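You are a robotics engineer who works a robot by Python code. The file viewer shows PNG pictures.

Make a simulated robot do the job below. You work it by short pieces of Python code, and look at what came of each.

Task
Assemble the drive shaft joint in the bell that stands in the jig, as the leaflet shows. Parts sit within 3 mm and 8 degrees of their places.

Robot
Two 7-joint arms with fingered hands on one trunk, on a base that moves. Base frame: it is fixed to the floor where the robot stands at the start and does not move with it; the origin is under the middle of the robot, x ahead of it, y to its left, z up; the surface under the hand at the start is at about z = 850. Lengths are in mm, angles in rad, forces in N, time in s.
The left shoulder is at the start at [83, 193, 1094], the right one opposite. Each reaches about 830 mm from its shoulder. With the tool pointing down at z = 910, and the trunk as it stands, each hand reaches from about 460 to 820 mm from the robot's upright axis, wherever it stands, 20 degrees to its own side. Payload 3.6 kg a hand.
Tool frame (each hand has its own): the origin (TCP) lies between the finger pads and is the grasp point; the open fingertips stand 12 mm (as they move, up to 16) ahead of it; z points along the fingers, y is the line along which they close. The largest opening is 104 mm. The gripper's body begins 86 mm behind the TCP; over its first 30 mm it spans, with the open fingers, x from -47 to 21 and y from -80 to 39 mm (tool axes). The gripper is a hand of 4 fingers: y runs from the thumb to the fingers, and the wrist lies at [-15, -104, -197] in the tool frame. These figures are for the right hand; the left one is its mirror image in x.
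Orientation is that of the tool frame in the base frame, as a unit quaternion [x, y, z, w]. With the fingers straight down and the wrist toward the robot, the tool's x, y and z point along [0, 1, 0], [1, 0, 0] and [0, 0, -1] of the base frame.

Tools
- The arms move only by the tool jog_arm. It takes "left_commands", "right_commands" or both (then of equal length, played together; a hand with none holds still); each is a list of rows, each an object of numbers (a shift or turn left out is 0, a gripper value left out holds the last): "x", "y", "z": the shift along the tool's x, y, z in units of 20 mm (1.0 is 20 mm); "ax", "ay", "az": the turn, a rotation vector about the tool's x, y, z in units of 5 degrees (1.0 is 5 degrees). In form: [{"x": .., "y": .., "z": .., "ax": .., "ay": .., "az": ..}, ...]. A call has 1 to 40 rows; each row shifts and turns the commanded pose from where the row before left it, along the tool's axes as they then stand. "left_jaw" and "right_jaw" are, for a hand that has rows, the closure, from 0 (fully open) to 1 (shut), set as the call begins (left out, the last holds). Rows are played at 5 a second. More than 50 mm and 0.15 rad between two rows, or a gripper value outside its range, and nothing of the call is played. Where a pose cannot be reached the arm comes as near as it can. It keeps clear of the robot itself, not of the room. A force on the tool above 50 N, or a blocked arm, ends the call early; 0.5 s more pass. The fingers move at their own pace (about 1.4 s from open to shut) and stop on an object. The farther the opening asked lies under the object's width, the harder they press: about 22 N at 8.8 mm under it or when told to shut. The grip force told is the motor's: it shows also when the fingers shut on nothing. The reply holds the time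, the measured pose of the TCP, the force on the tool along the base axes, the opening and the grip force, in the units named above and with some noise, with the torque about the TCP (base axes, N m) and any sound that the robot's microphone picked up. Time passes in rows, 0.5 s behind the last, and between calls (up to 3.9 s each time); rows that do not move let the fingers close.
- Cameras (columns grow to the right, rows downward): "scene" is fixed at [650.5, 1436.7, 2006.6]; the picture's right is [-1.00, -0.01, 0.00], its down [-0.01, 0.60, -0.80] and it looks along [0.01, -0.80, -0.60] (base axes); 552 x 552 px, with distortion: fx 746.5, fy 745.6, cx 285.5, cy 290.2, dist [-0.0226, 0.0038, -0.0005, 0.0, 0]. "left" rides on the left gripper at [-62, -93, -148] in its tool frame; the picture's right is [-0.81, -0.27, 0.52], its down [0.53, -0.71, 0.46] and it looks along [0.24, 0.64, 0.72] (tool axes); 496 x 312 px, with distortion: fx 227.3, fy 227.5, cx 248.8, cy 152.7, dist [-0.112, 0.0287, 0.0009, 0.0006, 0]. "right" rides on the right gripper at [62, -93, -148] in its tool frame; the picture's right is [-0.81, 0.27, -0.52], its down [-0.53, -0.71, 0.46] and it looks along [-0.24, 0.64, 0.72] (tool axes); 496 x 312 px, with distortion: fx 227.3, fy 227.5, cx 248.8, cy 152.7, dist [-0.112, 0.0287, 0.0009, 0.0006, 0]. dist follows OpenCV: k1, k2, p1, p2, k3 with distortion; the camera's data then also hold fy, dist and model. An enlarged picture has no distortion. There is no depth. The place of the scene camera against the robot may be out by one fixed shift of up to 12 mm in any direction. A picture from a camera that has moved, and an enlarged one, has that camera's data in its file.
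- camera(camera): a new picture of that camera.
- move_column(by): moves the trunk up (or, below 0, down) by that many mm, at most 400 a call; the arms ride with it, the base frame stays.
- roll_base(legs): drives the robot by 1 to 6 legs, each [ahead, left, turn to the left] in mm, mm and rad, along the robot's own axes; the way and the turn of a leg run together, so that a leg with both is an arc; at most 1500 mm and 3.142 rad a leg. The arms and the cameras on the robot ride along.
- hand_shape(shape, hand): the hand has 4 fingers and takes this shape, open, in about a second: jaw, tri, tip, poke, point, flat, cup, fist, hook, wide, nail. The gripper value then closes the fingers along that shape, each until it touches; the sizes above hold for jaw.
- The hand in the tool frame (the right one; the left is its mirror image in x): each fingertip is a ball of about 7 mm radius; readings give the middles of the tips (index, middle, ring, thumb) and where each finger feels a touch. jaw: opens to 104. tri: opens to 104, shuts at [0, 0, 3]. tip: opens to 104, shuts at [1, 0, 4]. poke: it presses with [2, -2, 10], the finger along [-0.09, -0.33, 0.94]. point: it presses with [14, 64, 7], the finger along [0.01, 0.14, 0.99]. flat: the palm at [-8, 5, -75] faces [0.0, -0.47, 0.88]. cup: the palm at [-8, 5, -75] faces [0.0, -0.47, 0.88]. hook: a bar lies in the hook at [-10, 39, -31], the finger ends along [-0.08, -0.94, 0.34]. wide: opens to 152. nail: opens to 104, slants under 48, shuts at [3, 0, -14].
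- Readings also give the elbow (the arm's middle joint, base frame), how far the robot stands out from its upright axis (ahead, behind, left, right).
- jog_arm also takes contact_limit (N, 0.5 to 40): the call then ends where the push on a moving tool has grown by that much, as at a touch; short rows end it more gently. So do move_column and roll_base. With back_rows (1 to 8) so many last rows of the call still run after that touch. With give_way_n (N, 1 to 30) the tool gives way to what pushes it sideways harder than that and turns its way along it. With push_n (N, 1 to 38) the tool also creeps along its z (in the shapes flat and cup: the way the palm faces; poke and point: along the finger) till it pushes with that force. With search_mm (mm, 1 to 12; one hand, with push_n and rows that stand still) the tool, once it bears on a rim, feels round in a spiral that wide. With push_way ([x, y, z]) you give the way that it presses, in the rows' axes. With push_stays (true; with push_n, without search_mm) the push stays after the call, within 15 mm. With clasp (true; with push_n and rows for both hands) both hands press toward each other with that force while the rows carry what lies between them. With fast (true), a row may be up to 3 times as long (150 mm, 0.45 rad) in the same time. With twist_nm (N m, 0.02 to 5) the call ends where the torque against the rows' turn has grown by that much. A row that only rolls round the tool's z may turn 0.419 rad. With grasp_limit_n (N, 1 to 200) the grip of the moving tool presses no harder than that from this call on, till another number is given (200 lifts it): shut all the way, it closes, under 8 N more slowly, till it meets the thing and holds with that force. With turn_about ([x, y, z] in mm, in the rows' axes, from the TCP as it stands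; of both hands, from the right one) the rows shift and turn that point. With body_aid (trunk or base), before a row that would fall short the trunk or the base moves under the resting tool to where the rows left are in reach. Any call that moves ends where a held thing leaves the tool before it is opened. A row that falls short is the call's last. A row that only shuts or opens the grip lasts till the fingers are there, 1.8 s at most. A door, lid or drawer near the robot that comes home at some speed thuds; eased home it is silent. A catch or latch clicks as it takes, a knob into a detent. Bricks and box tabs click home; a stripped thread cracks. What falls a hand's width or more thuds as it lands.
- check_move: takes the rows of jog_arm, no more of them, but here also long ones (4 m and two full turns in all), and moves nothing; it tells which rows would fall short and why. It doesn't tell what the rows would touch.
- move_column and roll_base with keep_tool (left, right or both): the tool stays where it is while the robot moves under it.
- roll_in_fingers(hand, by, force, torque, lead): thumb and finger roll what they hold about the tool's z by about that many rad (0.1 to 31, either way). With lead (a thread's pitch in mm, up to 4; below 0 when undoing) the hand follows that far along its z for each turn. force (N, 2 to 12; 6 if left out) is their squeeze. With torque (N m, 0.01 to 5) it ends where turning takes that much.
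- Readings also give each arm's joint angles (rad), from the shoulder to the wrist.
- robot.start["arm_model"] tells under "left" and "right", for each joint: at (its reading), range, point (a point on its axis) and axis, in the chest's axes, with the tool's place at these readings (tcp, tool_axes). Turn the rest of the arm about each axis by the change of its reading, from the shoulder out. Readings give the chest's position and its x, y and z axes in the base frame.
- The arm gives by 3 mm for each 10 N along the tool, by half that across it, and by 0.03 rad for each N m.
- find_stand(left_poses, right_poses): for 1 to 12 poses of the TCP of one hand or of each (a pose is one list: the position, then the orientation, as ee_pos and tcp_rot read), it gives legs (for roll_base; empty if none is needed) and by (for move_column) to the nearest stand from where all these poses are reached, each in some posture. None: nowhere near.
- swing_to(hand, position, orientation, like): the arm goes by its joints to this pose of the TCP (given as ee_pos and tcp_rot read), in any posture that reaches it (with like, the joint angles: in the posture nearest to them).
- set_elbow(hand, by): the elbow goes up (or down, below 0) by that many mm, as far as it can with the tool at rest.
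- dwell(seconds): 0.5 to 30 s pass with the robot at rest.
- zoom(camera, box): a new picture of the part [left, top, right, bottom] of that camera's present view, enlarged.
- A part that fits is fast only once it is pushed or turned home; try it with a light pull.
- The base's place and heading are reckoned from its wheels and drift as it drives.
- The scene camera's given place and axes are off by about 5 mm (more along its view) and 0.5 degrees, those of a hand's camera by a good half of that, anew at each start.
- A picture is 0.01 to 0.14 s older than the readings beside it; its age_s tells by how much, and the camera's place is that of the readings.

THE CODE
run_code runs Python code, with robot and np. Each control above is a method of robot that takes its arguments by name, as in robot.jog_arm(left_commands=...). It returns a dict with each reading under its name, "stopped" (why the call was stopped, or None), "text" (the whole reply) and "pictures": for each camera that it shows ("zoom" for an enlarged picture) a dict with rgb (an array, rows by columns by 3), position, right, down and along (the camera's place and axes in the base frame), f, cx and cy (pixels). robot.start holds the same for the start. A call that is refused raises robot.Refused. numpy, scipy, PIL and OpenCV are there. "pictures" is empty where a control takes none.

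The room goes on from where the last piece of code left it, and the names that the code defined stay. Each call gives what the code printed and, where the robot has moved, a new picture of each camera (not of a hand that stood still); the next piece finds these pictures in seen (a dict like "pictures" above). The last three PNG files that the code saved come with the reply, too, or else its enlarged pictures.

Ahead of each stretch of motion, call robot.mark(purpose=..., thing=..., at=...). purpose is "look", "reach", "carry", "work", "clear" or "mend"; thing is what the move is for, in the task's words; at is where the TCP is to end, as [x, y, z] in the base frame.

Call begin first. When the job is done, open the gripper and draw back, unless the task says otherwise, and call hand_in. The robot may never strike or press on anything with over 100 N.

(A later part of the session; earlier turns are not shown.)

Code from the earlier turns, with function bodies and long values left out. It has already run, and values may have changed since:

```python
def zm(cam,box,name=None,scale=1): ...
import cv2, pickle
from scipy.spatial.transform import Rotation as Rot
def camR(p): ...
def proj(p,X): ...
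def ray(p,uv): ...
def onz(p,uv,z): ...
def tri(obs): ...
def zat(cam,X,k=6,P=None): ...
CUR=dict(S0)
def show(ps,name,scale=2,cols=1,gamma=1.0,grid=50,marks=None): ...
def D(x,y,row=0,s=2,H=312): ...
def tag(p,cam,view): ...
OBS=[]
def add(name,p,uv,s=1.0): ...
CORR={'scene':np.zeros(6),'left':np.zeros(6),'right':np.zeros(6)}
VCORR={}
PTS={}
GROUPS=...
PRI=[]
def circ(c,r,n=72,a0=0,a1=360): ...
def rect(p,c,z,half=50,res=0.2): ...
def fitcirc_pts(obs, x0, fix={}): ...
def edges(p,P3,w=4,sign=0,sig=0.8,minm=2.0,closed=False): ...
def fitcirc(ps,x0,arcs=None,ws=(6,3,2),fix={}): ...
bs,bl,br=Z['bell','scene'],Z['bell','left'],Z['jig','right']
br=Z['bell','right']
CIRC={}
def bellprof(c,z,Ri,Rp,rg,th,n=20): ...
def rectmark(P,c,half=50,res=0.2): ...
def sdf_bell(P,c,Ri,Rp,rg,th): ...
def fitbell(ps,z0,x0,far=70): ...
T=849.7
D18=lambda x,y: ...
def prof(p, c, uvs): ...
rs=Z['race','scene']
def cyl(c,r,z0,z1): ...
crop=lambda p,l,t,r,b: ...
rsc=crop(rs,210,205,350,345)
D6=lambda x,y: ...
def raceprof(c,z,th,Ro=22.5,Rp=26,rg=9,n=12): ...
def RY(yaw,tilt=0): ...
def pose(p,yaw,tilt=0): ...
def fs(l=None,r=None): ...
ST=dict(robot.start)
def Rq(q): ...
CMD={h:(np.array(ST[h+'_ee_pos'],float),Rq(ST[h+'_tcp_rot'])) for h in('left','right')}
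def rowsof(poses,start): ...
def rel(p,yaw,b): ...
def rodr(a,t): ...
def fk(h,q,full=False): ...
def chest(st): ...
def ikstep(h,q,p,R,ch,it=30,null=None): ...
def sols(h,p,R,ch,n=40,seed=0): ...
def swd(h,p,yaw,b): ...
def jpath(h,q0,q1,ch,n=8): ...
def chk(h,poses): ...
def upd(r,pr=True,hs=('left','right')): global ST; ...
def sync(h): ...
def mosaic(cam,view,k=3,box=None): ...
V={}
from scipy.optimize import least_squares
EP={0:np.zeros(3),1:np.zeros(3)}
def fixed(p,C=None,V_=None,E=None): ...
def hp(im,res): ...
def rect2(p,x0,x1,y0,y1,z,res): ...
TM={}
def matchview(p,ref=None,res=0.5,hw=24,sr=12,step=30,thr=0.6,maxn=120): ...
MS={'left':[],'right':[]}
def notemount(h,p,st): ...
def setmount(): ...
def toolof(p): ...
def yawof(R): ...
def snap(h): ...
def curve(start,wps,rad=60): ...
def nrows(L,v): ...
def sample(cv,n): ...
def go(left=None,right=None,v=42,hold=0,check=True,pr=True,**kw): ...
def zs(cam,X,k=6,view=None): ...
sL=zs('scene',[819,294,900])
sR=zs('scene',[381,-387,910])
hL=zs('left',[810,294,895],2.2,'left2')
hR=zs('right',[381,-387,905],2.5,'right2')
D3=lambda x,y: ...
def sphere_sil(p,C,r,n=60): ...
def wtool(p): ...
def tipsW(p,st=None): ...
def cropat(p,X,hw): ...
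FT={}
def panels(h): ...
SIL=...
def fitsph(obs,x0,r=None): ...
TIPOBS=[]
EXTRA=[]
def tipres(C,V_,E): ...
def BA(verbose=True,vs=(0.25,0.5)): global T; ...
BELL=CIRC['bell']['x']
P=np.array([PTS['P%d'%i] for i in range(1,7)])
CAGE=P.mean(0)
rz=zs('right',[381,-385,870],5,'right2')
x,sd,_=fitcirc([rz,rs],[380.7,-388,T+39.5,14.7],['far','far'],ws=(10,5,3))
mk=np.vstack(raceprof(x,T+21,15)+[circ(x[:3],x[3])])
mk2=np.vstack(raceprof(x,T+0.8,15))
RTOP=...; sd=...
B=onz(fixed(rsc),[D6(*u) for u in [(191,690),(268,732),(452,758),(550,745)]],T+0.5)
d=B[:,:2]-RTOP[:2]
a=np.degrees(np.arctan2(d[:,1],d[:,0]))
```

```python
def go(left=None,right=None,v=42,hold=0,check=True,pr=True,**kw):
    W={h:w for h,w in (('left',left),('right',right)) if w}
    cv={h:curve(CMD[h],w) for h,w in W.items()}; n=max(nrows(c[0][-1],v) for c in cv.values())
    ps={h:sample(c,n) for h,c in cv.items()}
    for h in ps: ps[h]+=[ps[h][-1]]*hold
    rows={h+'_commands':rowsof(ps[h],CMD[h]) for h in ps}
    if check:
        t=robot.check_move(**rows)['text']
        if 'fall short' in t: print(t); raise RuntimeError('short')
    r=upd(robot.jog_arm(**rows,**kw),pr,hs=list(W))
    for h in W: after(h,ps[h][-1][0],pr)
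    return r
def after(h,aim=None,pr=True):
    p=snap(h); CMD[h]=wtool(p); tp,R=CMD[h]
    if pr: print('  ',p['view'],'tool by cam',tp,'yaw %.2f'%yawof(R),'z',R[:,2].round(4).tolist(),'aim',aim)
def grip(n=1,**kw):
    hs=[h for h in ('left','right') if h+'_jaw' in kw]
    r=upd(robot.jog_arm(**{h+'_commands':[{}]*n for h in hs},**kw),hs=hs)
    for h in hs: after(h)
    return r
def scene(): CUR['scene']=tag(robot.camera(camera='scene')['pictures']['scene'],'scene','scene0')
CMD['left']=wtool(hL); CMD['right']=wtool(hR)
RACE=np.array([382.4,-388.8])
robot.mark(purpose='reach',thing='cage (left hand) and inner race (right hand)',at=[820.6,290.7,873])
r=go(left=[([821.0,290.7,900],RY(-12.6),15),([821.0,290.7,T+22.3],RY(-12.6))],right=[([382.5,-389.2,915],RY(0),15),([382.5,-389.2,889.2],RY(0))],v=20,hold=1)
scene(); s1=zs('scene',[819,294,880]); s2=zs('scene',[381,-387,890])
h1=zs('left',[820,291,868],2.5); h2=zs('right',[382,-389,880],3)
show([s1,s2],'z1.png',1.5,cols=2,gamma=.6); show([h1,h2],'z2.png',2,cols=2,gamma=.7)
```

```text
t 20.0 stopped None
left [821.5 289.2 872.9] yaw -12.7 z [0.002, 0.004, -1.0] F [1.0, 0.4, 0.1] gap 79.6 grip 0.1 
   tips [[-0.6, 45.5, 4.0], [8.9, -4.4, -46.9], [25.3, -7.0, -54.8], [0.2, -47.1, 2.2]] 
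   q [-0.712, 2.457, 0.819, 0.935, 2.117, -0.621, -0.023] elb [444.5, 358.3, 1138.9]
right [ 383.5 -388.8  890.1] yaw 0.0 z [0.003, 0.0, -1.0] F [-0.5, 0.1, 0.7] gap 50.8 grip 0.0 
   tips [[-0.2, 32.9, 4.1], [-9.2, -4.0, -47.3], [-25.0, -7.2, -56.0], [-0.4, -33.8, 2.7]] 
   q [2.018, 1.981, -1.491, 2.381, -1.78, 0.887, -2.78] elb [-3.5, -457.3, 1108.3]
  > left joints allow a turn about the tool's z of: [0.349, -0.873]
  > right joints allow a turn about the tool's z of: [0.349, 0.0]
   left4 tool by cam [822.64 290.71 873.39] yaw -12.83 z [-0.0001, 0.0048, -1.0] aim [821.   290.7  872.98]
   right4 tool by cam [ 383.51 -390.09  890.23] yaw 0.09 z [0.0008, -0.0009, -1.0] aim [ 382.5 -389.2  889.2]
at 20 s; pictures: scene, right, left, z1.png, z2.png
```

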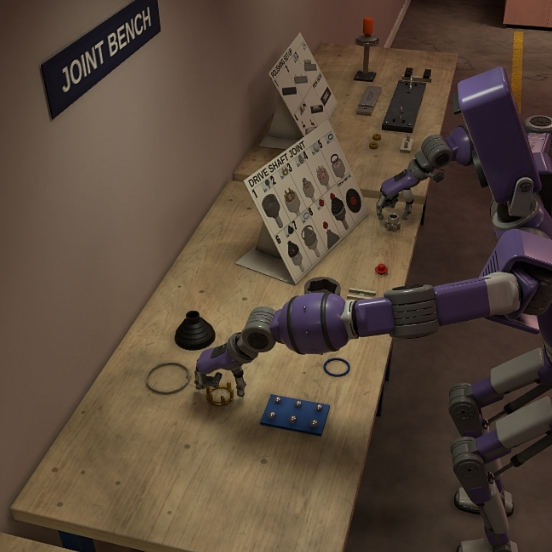

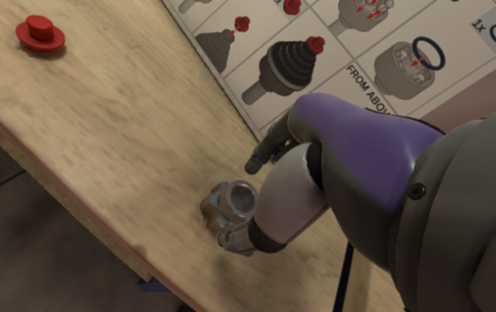

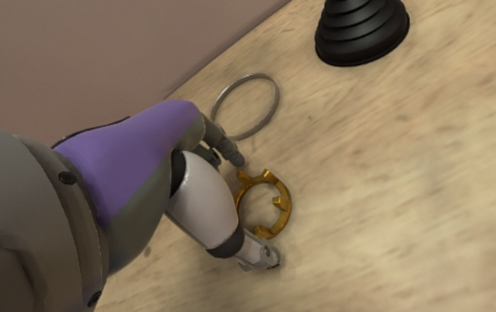

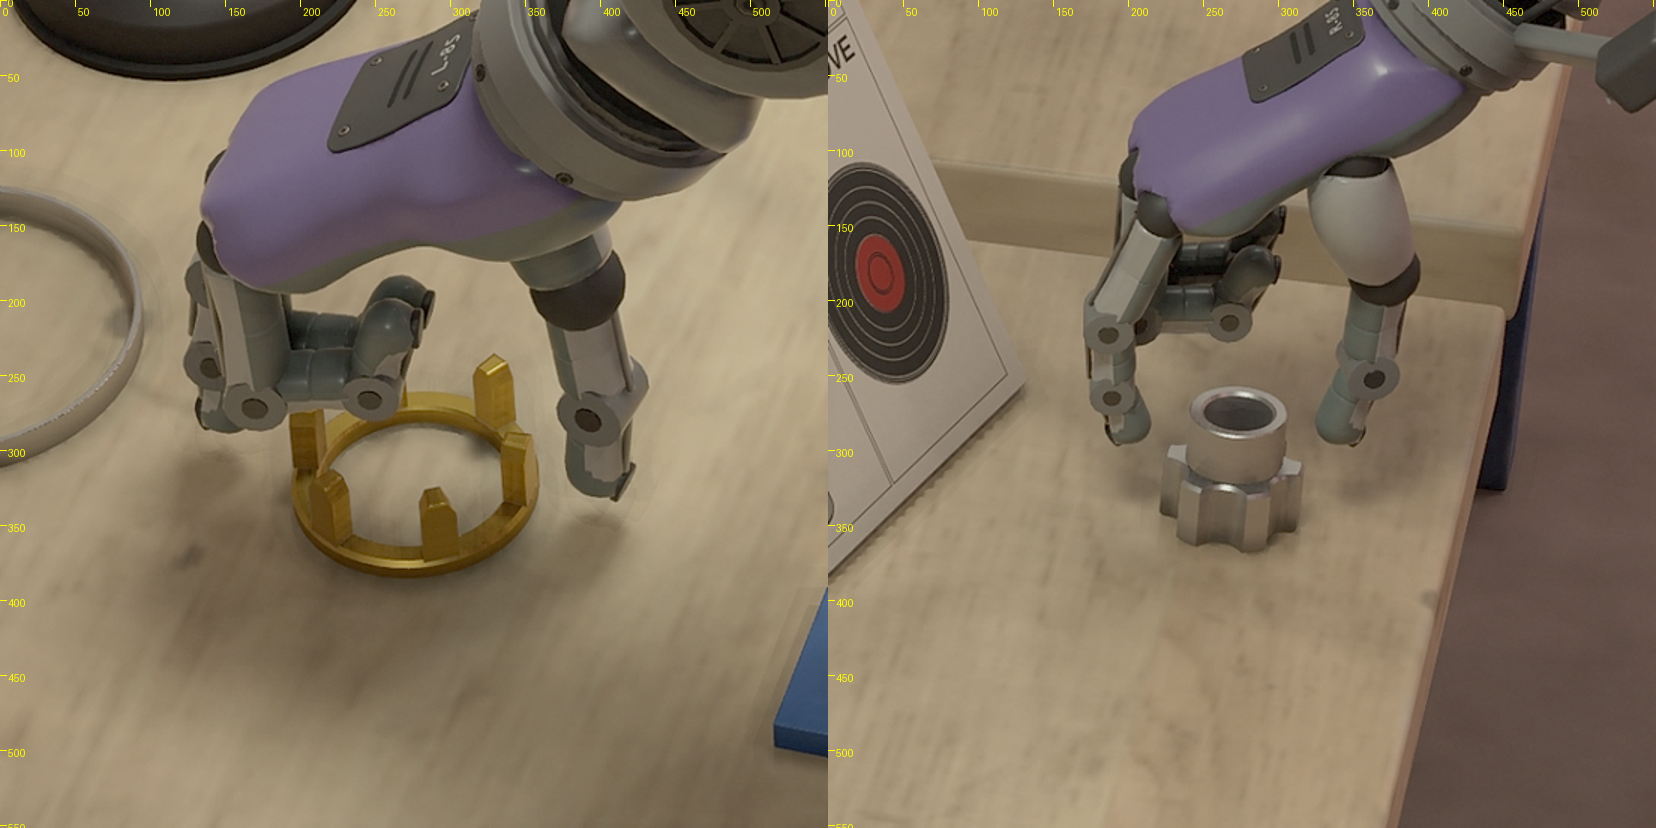

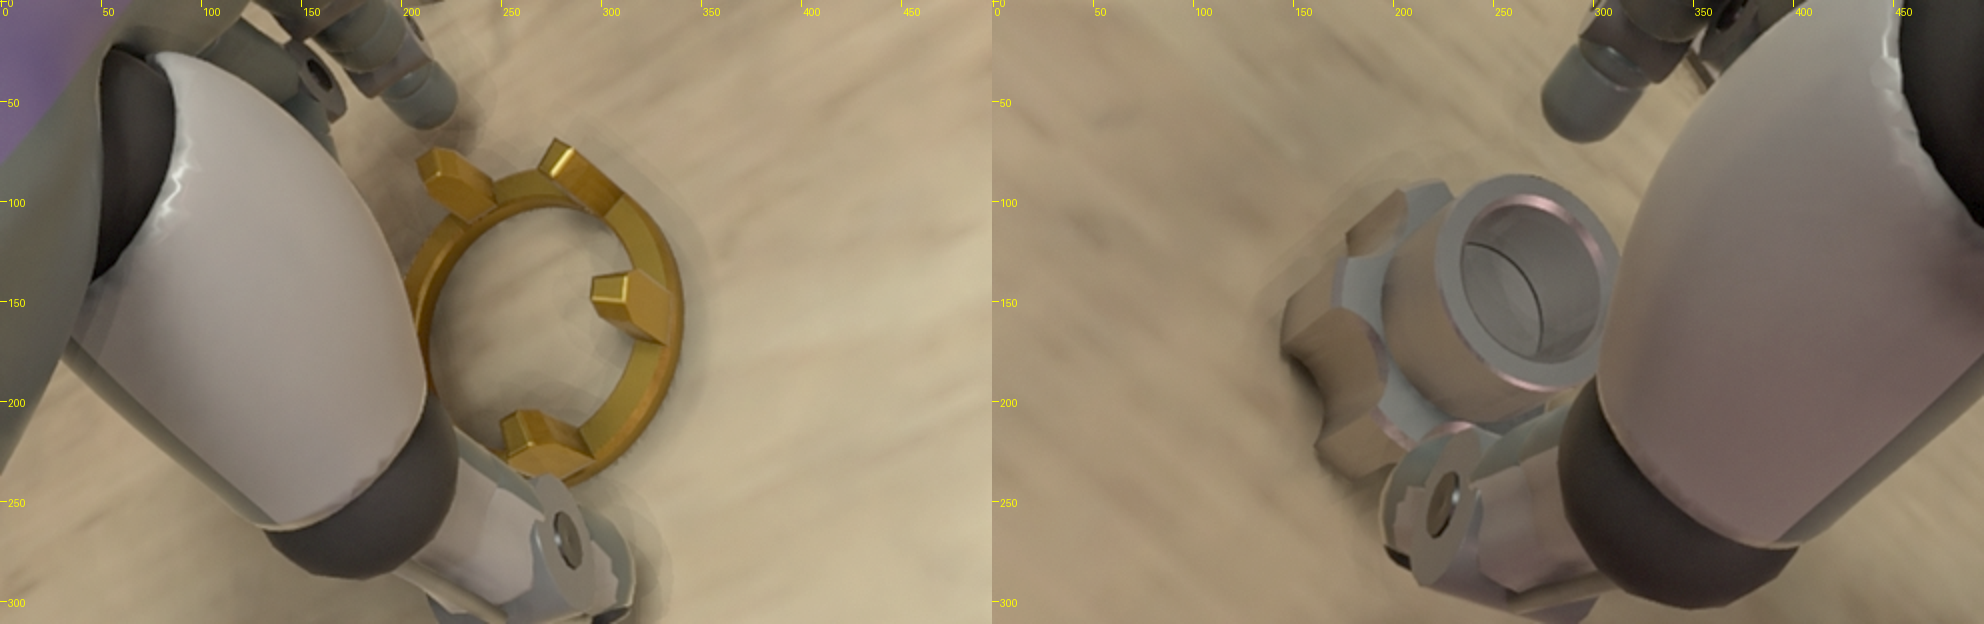

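```python
def locate(p,pr=True,circles=(),**kw):
    # fit only this view's own correction
    for it in range(1):
        matchview(p,**kw); k=(p['view'],id(p))
        ms=[TM[k]] if k in TM else []
        def f(x):
            q=fixed(p,V_={p['view']:x}); r=[x/([.6]*3+[1.]*3)]
            for ref,_,ua,ub,Wt in ms:
                d=(onz(fixed(ref),ua,T)-onz(q,ub,T))[:,:2]; r.append(np.einsum('nij,nj->ni',Wt,d).ravel())
            for c,pp,e in circles:
                W=onz(fixed(pp,V_={p['view']:x}),e,c[2]); r.append((np.hypot(W[:,0]-c[0],W[:,1]-c[1])-c[3])/0.1*np.sqrt(10/max(len(e),10)))
            return np.concatenate(r)
        s=least_squares(f,np.zeros(6),loss='soft_l1',f_scale=1.5); VCORR[p['view']]=s.x
    if pr: print('  corr',s.x,'res',round(float(np.median(np.abs(s.fun))*1.48),2),'tool',wtool(p)[0],'yaw %.2f'%yawof(wtool(p)[1]))
V['left4']=mosaic('left','left4',2,(230,60,496,312)); V['right4']=mosaic('right','right4',2,(0,30,260,312))
locate(V['left4'],step=20); locate(V['right4'],step=16)
D2=lambda x,y:D(x,y,0,2)
x,sd=fitcirc_pts([(h2,[D2(u-992,v) for u,v in [(1470,187),(1520,174),(1570,192),(1610,238),(1435,262),(1455,328),(1500,372),(1550,386)]])],RTOP,fix={2:T+40}); print(x,sd)
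x,sd=fitcirc_pts([(rz,[D3(*u) for u in [(850,173),(920,159),(1000,177),(1080,240),(1130,320),(1147,410),(1135,495),(740,360),(757,455),(830,555),(915,605)]])],RTOP,fix={2:T+40}); print(x,sd)
print(onz(fixed(h1),[D2(*u) for u in [(431,164),(553,155),(607,288),(517,427)]],T+24)-[PTS[n] for n in('P6','P1','P2','P3')])
```

```text
left4 120 ncc 0.99 shift [0.72 0.72] [0.11 0.15]
  corr [ 1.24 -0.2  -0.13 -0.63 -0.66 -0.55] res 0.31 tool [822.08 289.8  872.94] yaw -12.78
right4 120 ncc 0.98 shift [ 0.34 -0.84] [0.1  0.14]
  corr [-0.17 -0.54 -0.39 -1.55 -2.3   0.15] res 0.31 tool [ 383.24 -389.36  890.35] yaw 0.10
[ 382.39 -388.6   890.68   15.1 ] 0.0545419949724186
[ 382.64 -388.89  890.68   14.93] 0.1644181670545951
[[-0.19  0.    0.06]
 [ 0.48  0.48  0.07]
 [ 0.56  0.11  0.04]
 [ 0.27 -0.27  0.06]]
at 20 s; pictures: 205_zoom.png, 206_zoom.png, 207_zoom.png
```

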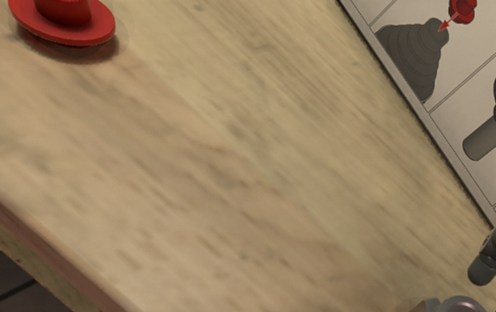

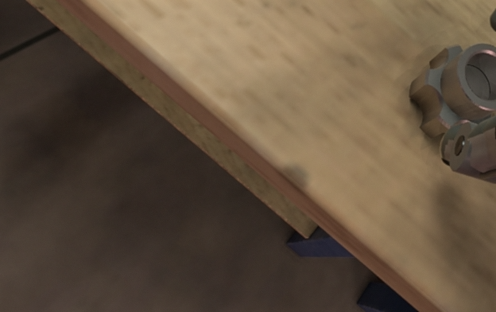

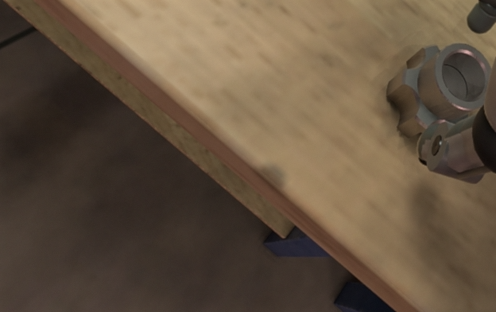

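```python
r=upd(robot.jog_arm(left_commands=[{},{},{},{}],right_commands=[{'z':0.05},{},{},{}],left_jaw=1.0,right_jaw=1.0,grasp_limit_n=15))
for h in MS: after(h)
print(r['text'])
scene(); s1=zs('scene',[819,294,880]); s2=zs('scene',[381,-387,890])
h1=zs('left',[820,291,868],2.5); h2=zs('right',[382,-389,880],3)
show([s1,s2],'z1.png',1.5,cols=2,gamma=.6); show([h1,h2],'z2.png',2,cols=2,gamma=.7)
```

```text
t 22.5 stopped None
left [821.6 289.2 872.7] yaw -12.7 z [0.002, 0.004, -1.0] F [0.4, 1.1, -0.2] gap 52.0 grip 15.3 
   tips [[0.9, 32.8, 3.7], [8.3, -3.8, -58.1], [25.1, -5.7, -64.8], [-0.5, -34.7, 3.3]] 
   q [-0.712, 2.457, 0.819, 0.935, 2.117, -0.62, -0.023] elb [444.5, 358.3, 1138.9]
right [ 383.8 -391.3  888.8] yaw 0.0 z [0.003, 0.0, -1.0] F [0.4, 0.5, 0.2] gap 25.9 grip 14.1 
   tips [[0.5, 18.9, 3.8], [-9.0, -3.1, -57.8], [-24.7, -5.0, -65.0], [-0.3, -21.7, 2.5]] 
   q [2.016, 1.981, -1.494, 2.377, -1.78, 0.881, -2.784] elb [-3.5, -457.3, 1108.3]
  > left_touch: [[-0.7, 29.6, 4.5], -, -, [-0.2, -30.2, 3.1]]
  > right_touch: [[0.2, 14.8, 3.9], -, -, [0.7, -16.2, 3.2]]
  > left joints allow a turn about the tool's z of: [0.349, -0.873]
  > right joints allow a turn about the tool's z of: [0.349, 0.0]
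   left5 tool by cam [822.63 290.69 873.17] yaw -12.83 z [-0.0002, 0.0047, -1.0] aim None
   right5 tool by cam [ 383.75 -389.68  888.99] yaw 0.11 z [0.0023, 0.0003, -1.0] aim None
time_s: 22.5
left_ee_pos: [821.6, 289.2, 872.7]
left_tcp_rot: [0.781, 0.625, 0.002, -0.001]
left_ft_force: [0.4, 1.1, -0.2]
left_mean force: [-0.11, 0.28, 0.04]
left_torque: [0.02, 0.01, 0.0]
left_finger_gap: 52.0
left_grasp_force: 15.3
left_shape: tip
left_fingertips: [[0.9, 32.8, 3.7], [8.3, -3.8, -58.1], [25.1, -5.7, -64.8], [-0.5, -34.7, 3.3]]
left_touch: [[-0.7, 29.6, 4.5], -, -, [-0.2, -30.2, 3.1]]
left_joint angles: [-0.712, 2.457, 0.819, 0.935, 2.117, -0.62, -0.023]
left_elbow: [444.5, 358.3, 1138.9]
right_ee_pos: [383.8, -391.3, 888.8]
right_tcp_rot: [0.707, 0.707, 0.001, 0.001]
right_ft_force: [0.4, 0.5, 0.2]
right_mean force: [-0.15, 0.0, -0.09]
right_torque: [-0.03, 0.02, 0.04]
right_finger_gap: 25.9
right_grasp_force: 14.1
right_shape: tip
right_fingertips: [[0.5, 18.9, 3.8], [-9.0, -3.1, -57.8], [-24.7, -5.0, -65.0], [-0.3, -21.7, 2.5]]
right_touch: [[0.2, 14.8, 3.9], -, -, [0.7, -16.2, 3.2]]
right_joint angles: [2.016, 1.981, -1.494, 2.377, -1.78, 0.881, -2.784]
right_elbow: [-3.5, -457.3, 1108.3]
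left joints allow a turn about the tool's z of: [0.349, -0.873]
right joints allow a turn about the tool's z of: [0.349, 0.0]
trunk travel left (down, up): [-321.0, 215.0]
robot x, y, heading: [67.4, 31.5, -0.119]
stands out: [770.0, 280.0, 450.0, 553.0]
chest position: [133.1, 21.6, 1101.5]
chest axes: [[0.8305, -0.1024, -0.5476], [0.1224, 0.9925, 0.0], [0.5435, -0.067, 0.8368]]
at 23 s; pictures: scene, right, left, z1.png, z2.png
```

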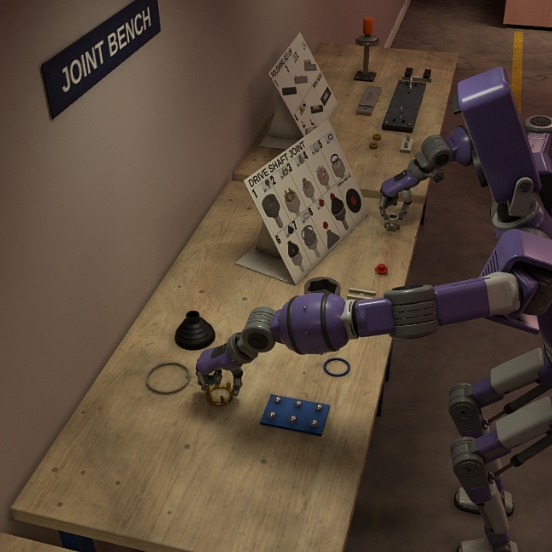

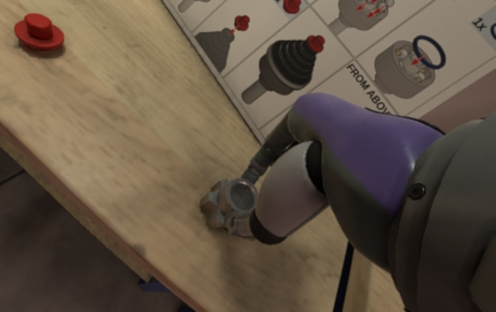

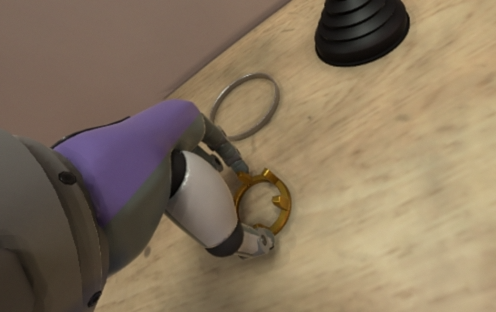

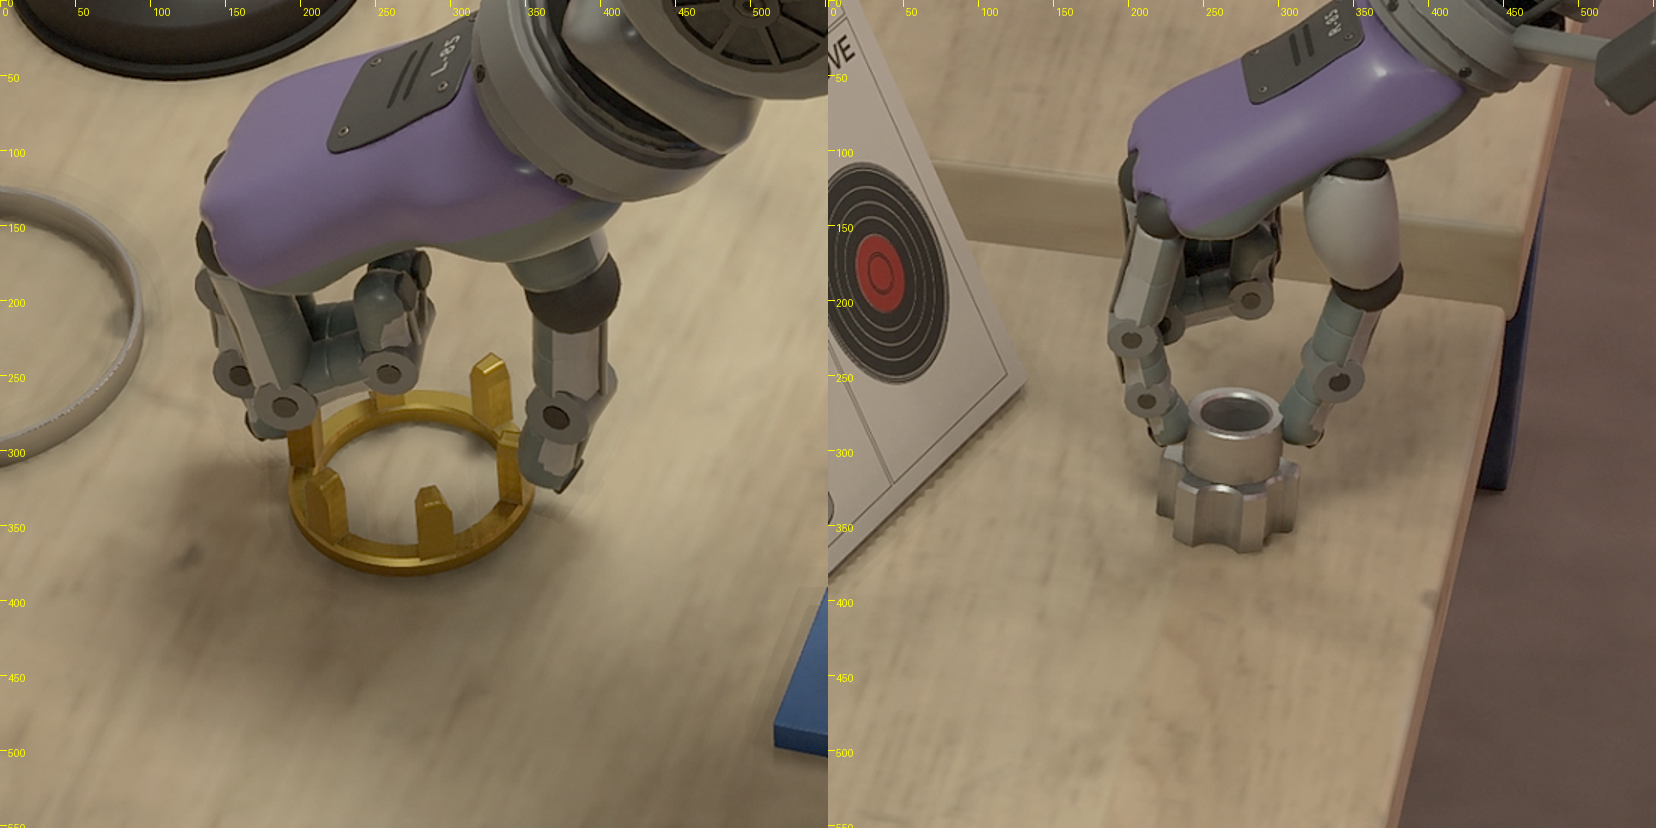

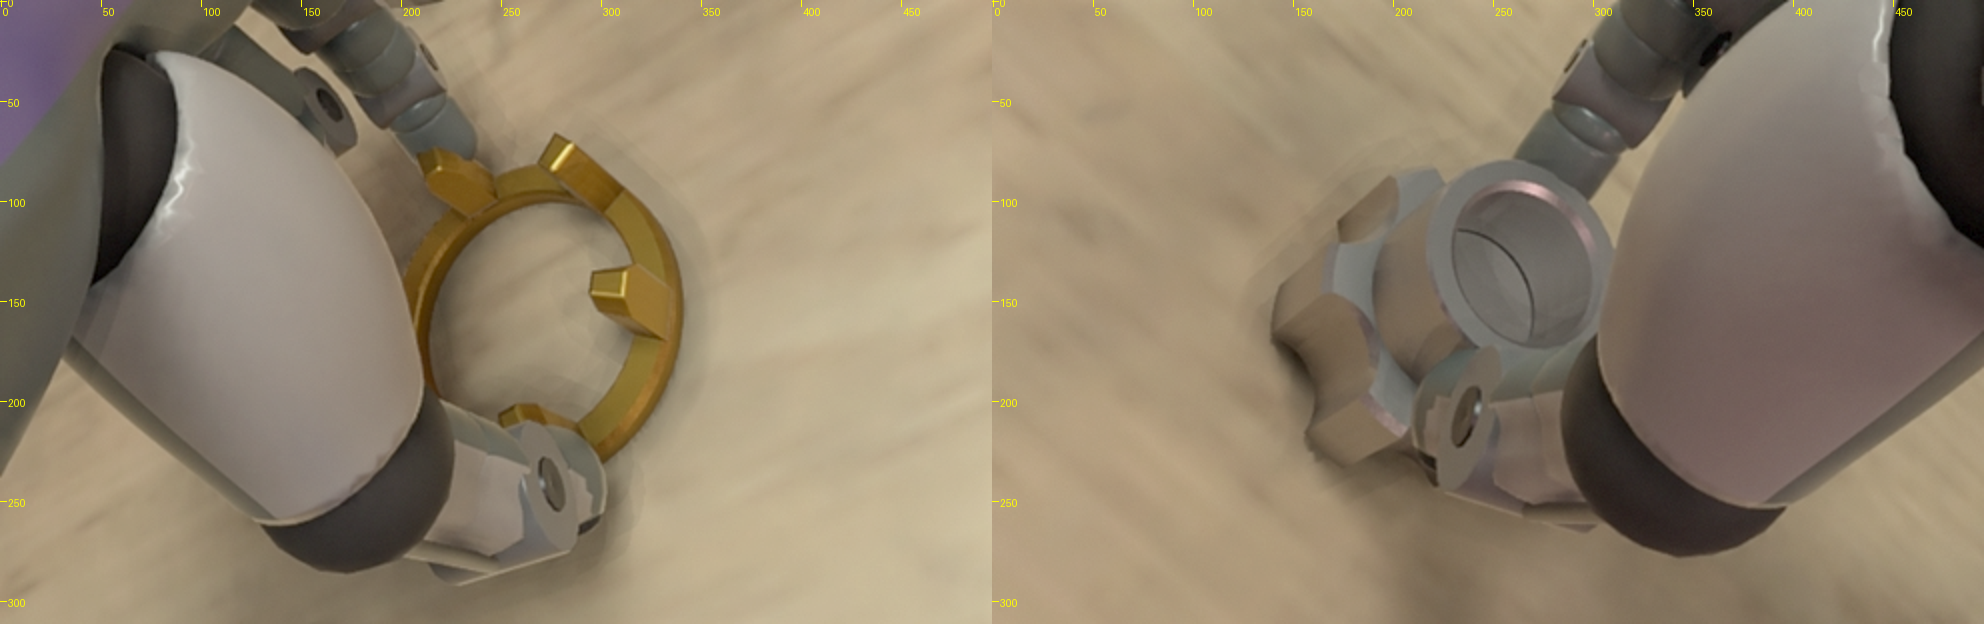

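```python
robot.mark(purpose='carry',thing='cage',at=[597.5,64.6,1008])
L0=CMD['left'][0]; R0_=CMD['right'][0]
r=go(left=[(L0+[-5,-5,110],RY(-13),70),([640,110,1030],RY(-14.4),60),([597.5,64.6,1008],RY(-14.4))],
     right=[(R0_+[8,10,130],RY(0),80),([535,-125,1035],RY(0))],v=38,hold=2)
scene(); s1=zs('scene',[597,65,985]); h1=zs('left',[597,65,985],2.2); h2=zs('right',[597,65,985],3.5)
show([s1],'z1.png',2,gamma=.6); show([h1],'z2.png',3,gamma=.7); show([h2],'z3.png',3,gamma=.7)
```

```text
t 25.7 stopped None
left [ 595.9   63.7 1006.9] yaw -14.2 z [0.004, 0.001, -1.0] F [0.5, 0.7, -0.8] gap 51.6 grip 14.6 
   tips [[0.9, 32.8, 3.7], [8.3, -3.8, -58.1], [24.6, -4.8, -65.5], [-1.7, -35.1, 3.0]] 
   q [-0.209, 2.45, 1.019, 2.058, 1.459, -1.038, 1.258] elb [386.6, 364.5, 1262.2]
right [ 536.4 -127.2 1034.8] yaw -0.2 z [-0.001, -0.001, -1.0] F [-0.8, 0.3, -2.8] gap 25.9 grip 14.6 
   tips [[0.5, 18.9, 3.8], [-8.4, -2.9, -59.0], [-25.2, -4.2, -65.0], [-0.3, -21.7, 2.5]] 
   q [2.262, 0.764, -1.187, 2.15, -1.868, 1.703, -1.957] elb [344.6, -394.3, 1129.4]
  > left_touch: [[-0.1, 29.5, 3.6], -, -, [-2.3, -30.0, 2.9]]
  > right_touch: [[0.5, 15.5, 4.2], -, -, [1.1, -15.3, 3.2]]
  > left joints allow a turn about the tool's z of: [1.92, -0.524]
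  > right joints allow a turn about the tool's z of: [5.236, -0.873]
   left6 tool by cam [ 596.49   63.86 1007.62] yaw -14.38 z [0.0021, 0.0027, -1.0] aim [ 597.5   64.6 1008. ]
   right6 tool by cam [ 535.92 -126.99 1034.64] yaw -0.01 z [-0.0032, -0.0005, -1.0] aim [ 535. -125. 1035.]
at 26 s; pictures: scene, right, left, z1.png, z2.png, z3.png
```

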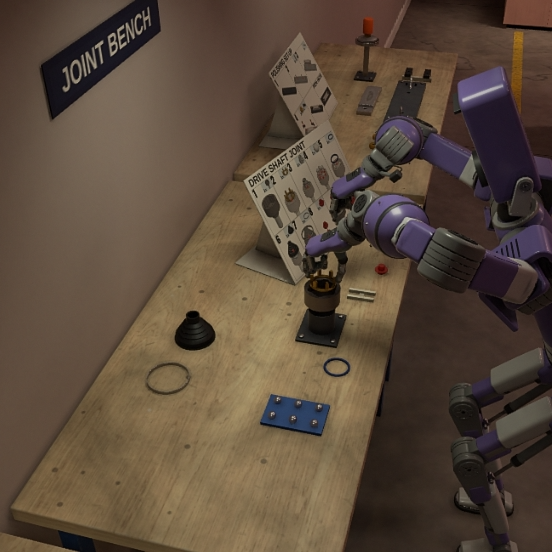

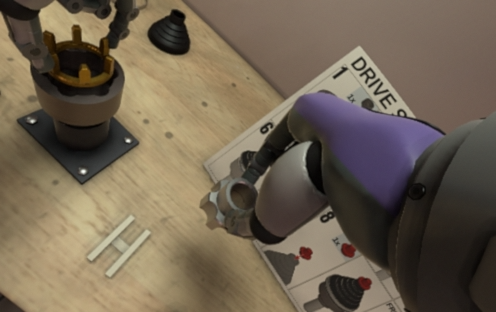

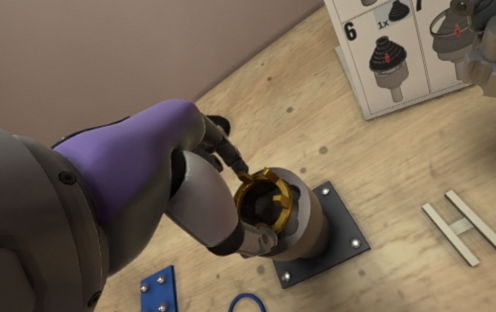

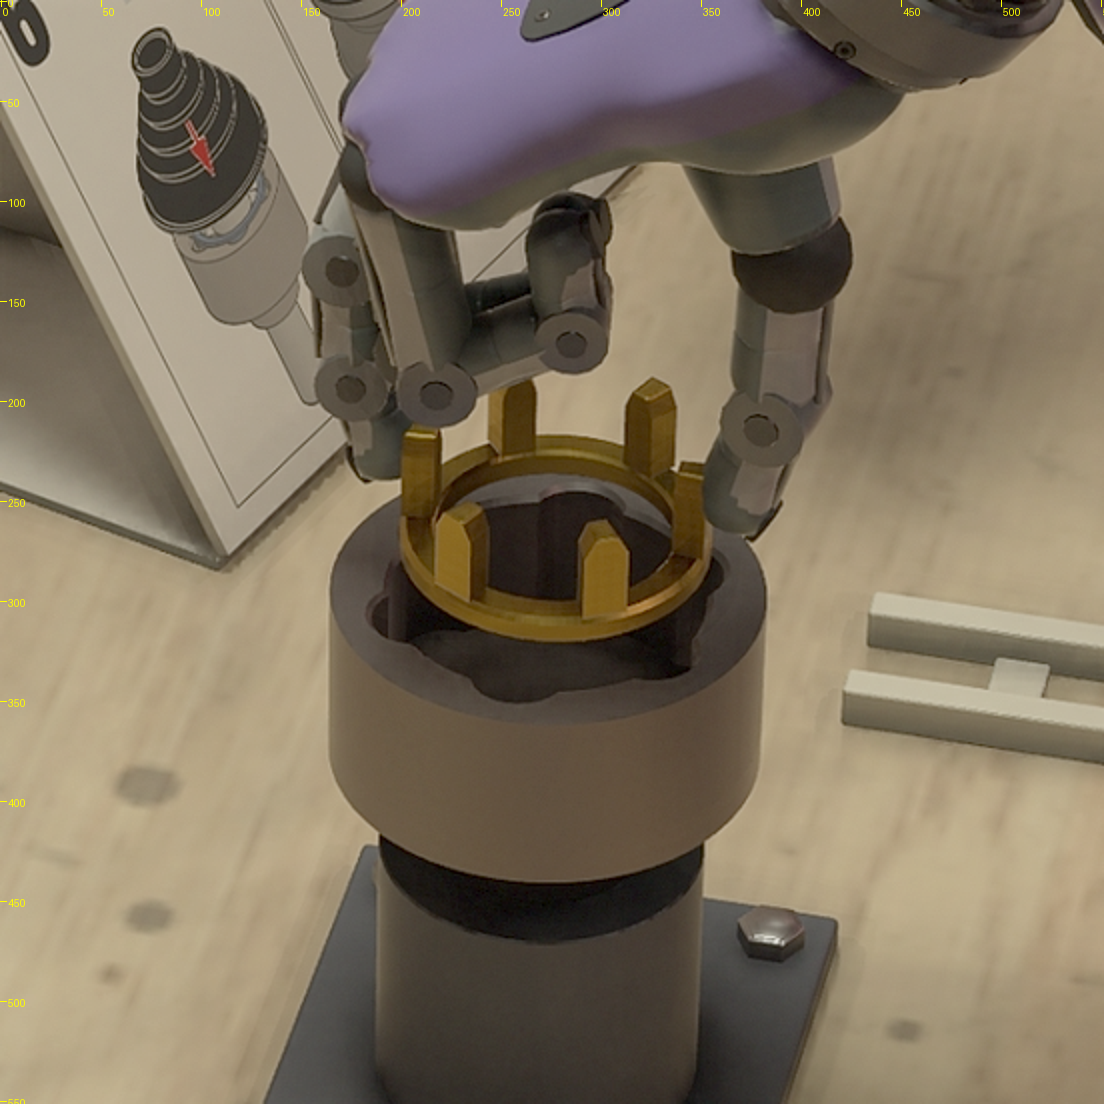

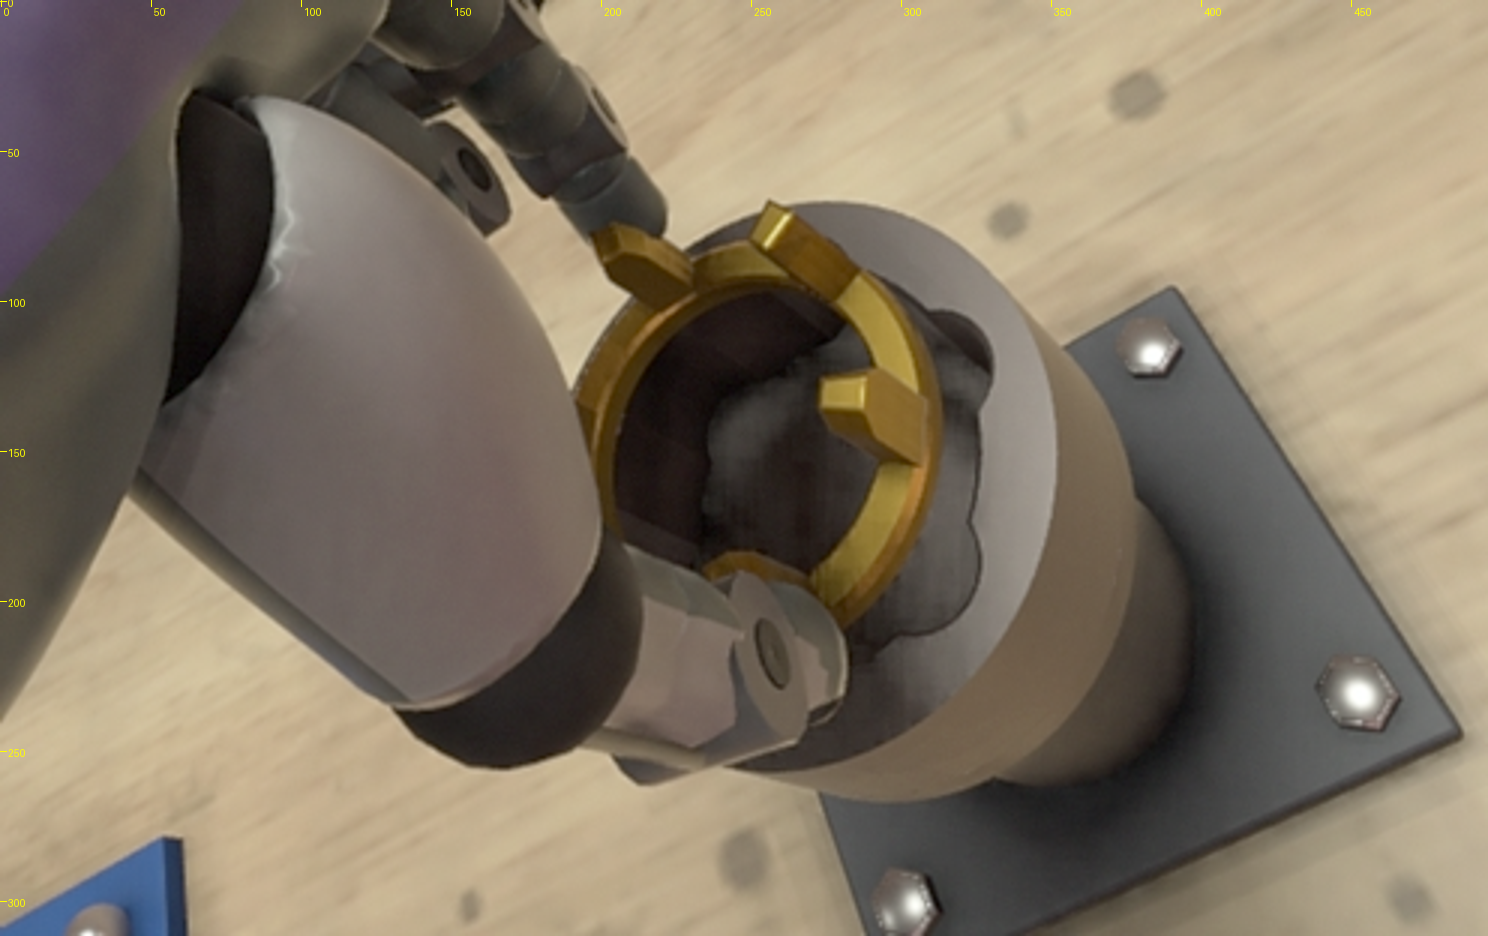

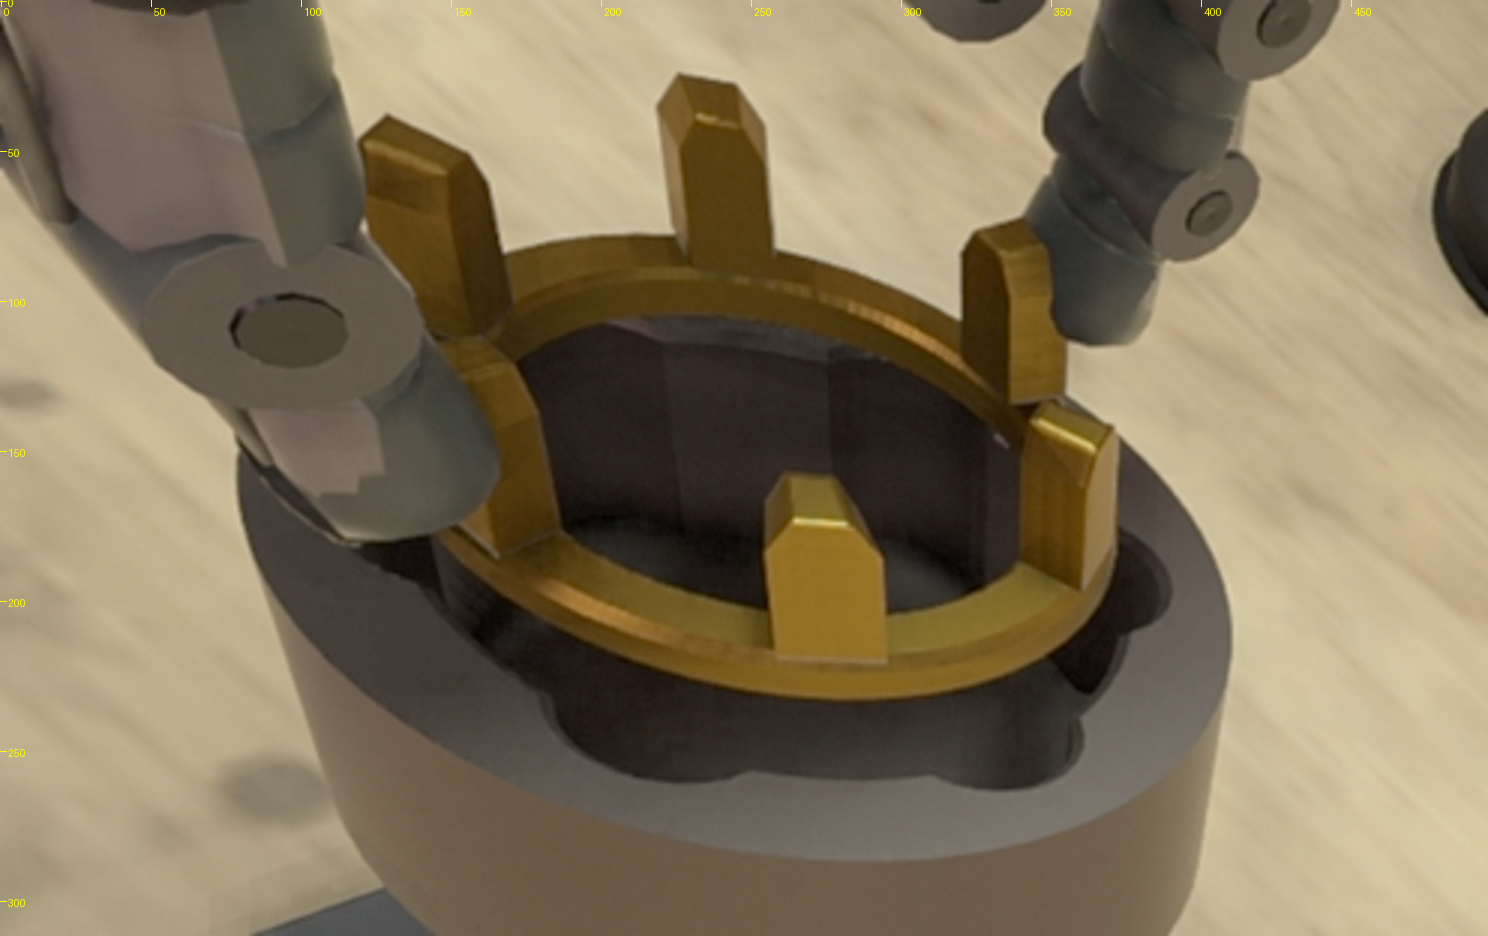

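```python
def belledges(p,w=6,arc=(0,360)): return edges(p,circ(BELL[:3],BELL[3],120,*arc),w)
V['left6']=mosaic('left','left6',2,(230,60,496,312)); V['right6']=mosaic('right','right6',2,(0,0,260,312))
locate(V['left6'],step=24,circles=[(BELL,h1,belledges(h1,5,(170,340)))]); locate(V['right6'],step=24,circles=[(BELL,h2,belledges(h2,8,(160,320)))])
def fitpose(obs,model,x0):
    def f(x):
        R=Rot.from_euler('xyz',x[3:],degrees=True).as_matrix()
        return np.concatenate([(proj(fixed(p),x[:3]+R@model[n])[0]-uv)*((x[:3]-p['position'])@p['along'])/p['f'] for n,p,uv in obs])
    s=least_squares(f,x0); return s.x,s.fun.std()
CM={'P%d'%i:np.r_[26.6*np.cos(np.radians(a)),26.6*np.sin(np.radians(a)),24] for i,a in zip(range(1,7),(240,180,120,60,0,300))}
ob=[(n,s1,D2(*u)) for n,u in dict(P2=(653,388),P3=(691,467),P4=(599,526),P5=(458,509),P6=(421,430)).items()]+[(n,h1,D3(*u)) for n,u in dict(P6=(609,240),P1=(772,224),P2=(841,393)).items()]+[(n,h2,D3(*u)) for n,u in dict(P4=(417,141),P5=(711,97),P6=(1000,228),P1=(1072,421),P2=(812,497)).items()]
x,sd=fitpose(ob,CM,[597,64,985,0,0,46]); print(x,sd,'bell',BELL)
R=Rot.from_euler('xyz',x[3:],degrees=True).as_matrix()
mk=np.vstack([circ([0,0,.5],29.7),circ([0,0,4],29.2)])@R.T+x[:3]
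show([s1],'z1.png',2,gamma=.6,marks=[[proj(fixed(s1),mk),(proj(fixed(s1),circ(BELL[:3],BELL[3])),(255,0,0))]]); show([h1,h2],'z2.png',2,cols=2,gamma=.7,marks=[[proj(fixed(p),mk),(proj(fixed(p),circ(BELL[:3],BELL[3])),(255,0,0))] for p in (h1,h2)])
```

```text
left6 120 ncc 0.99 shift [-0.96 -0.85] [0.13 0.14]
  corr [-0.88  0.34  0.55  0.26 -0.34 -1.47] res 0.3 tool [ 597.13   64.75 1007.54] yaw -14.31
right6 120 ncc 0.99 shift [0.97 0.02] [0.12 0.15]
  corr [-1.01  0.68 -0.91 -0.11  1.89  0.04] res 0.32 tool [ 534.65 -126.59 1034.64] yaw -0.06
[596.38  64.82 985.5   -0.24   0.77  46.36] 0.5333238156696993 bell [597.48  64.61 975.32  41.93]
at 26 s; pictures: z1.png, z2.png
```

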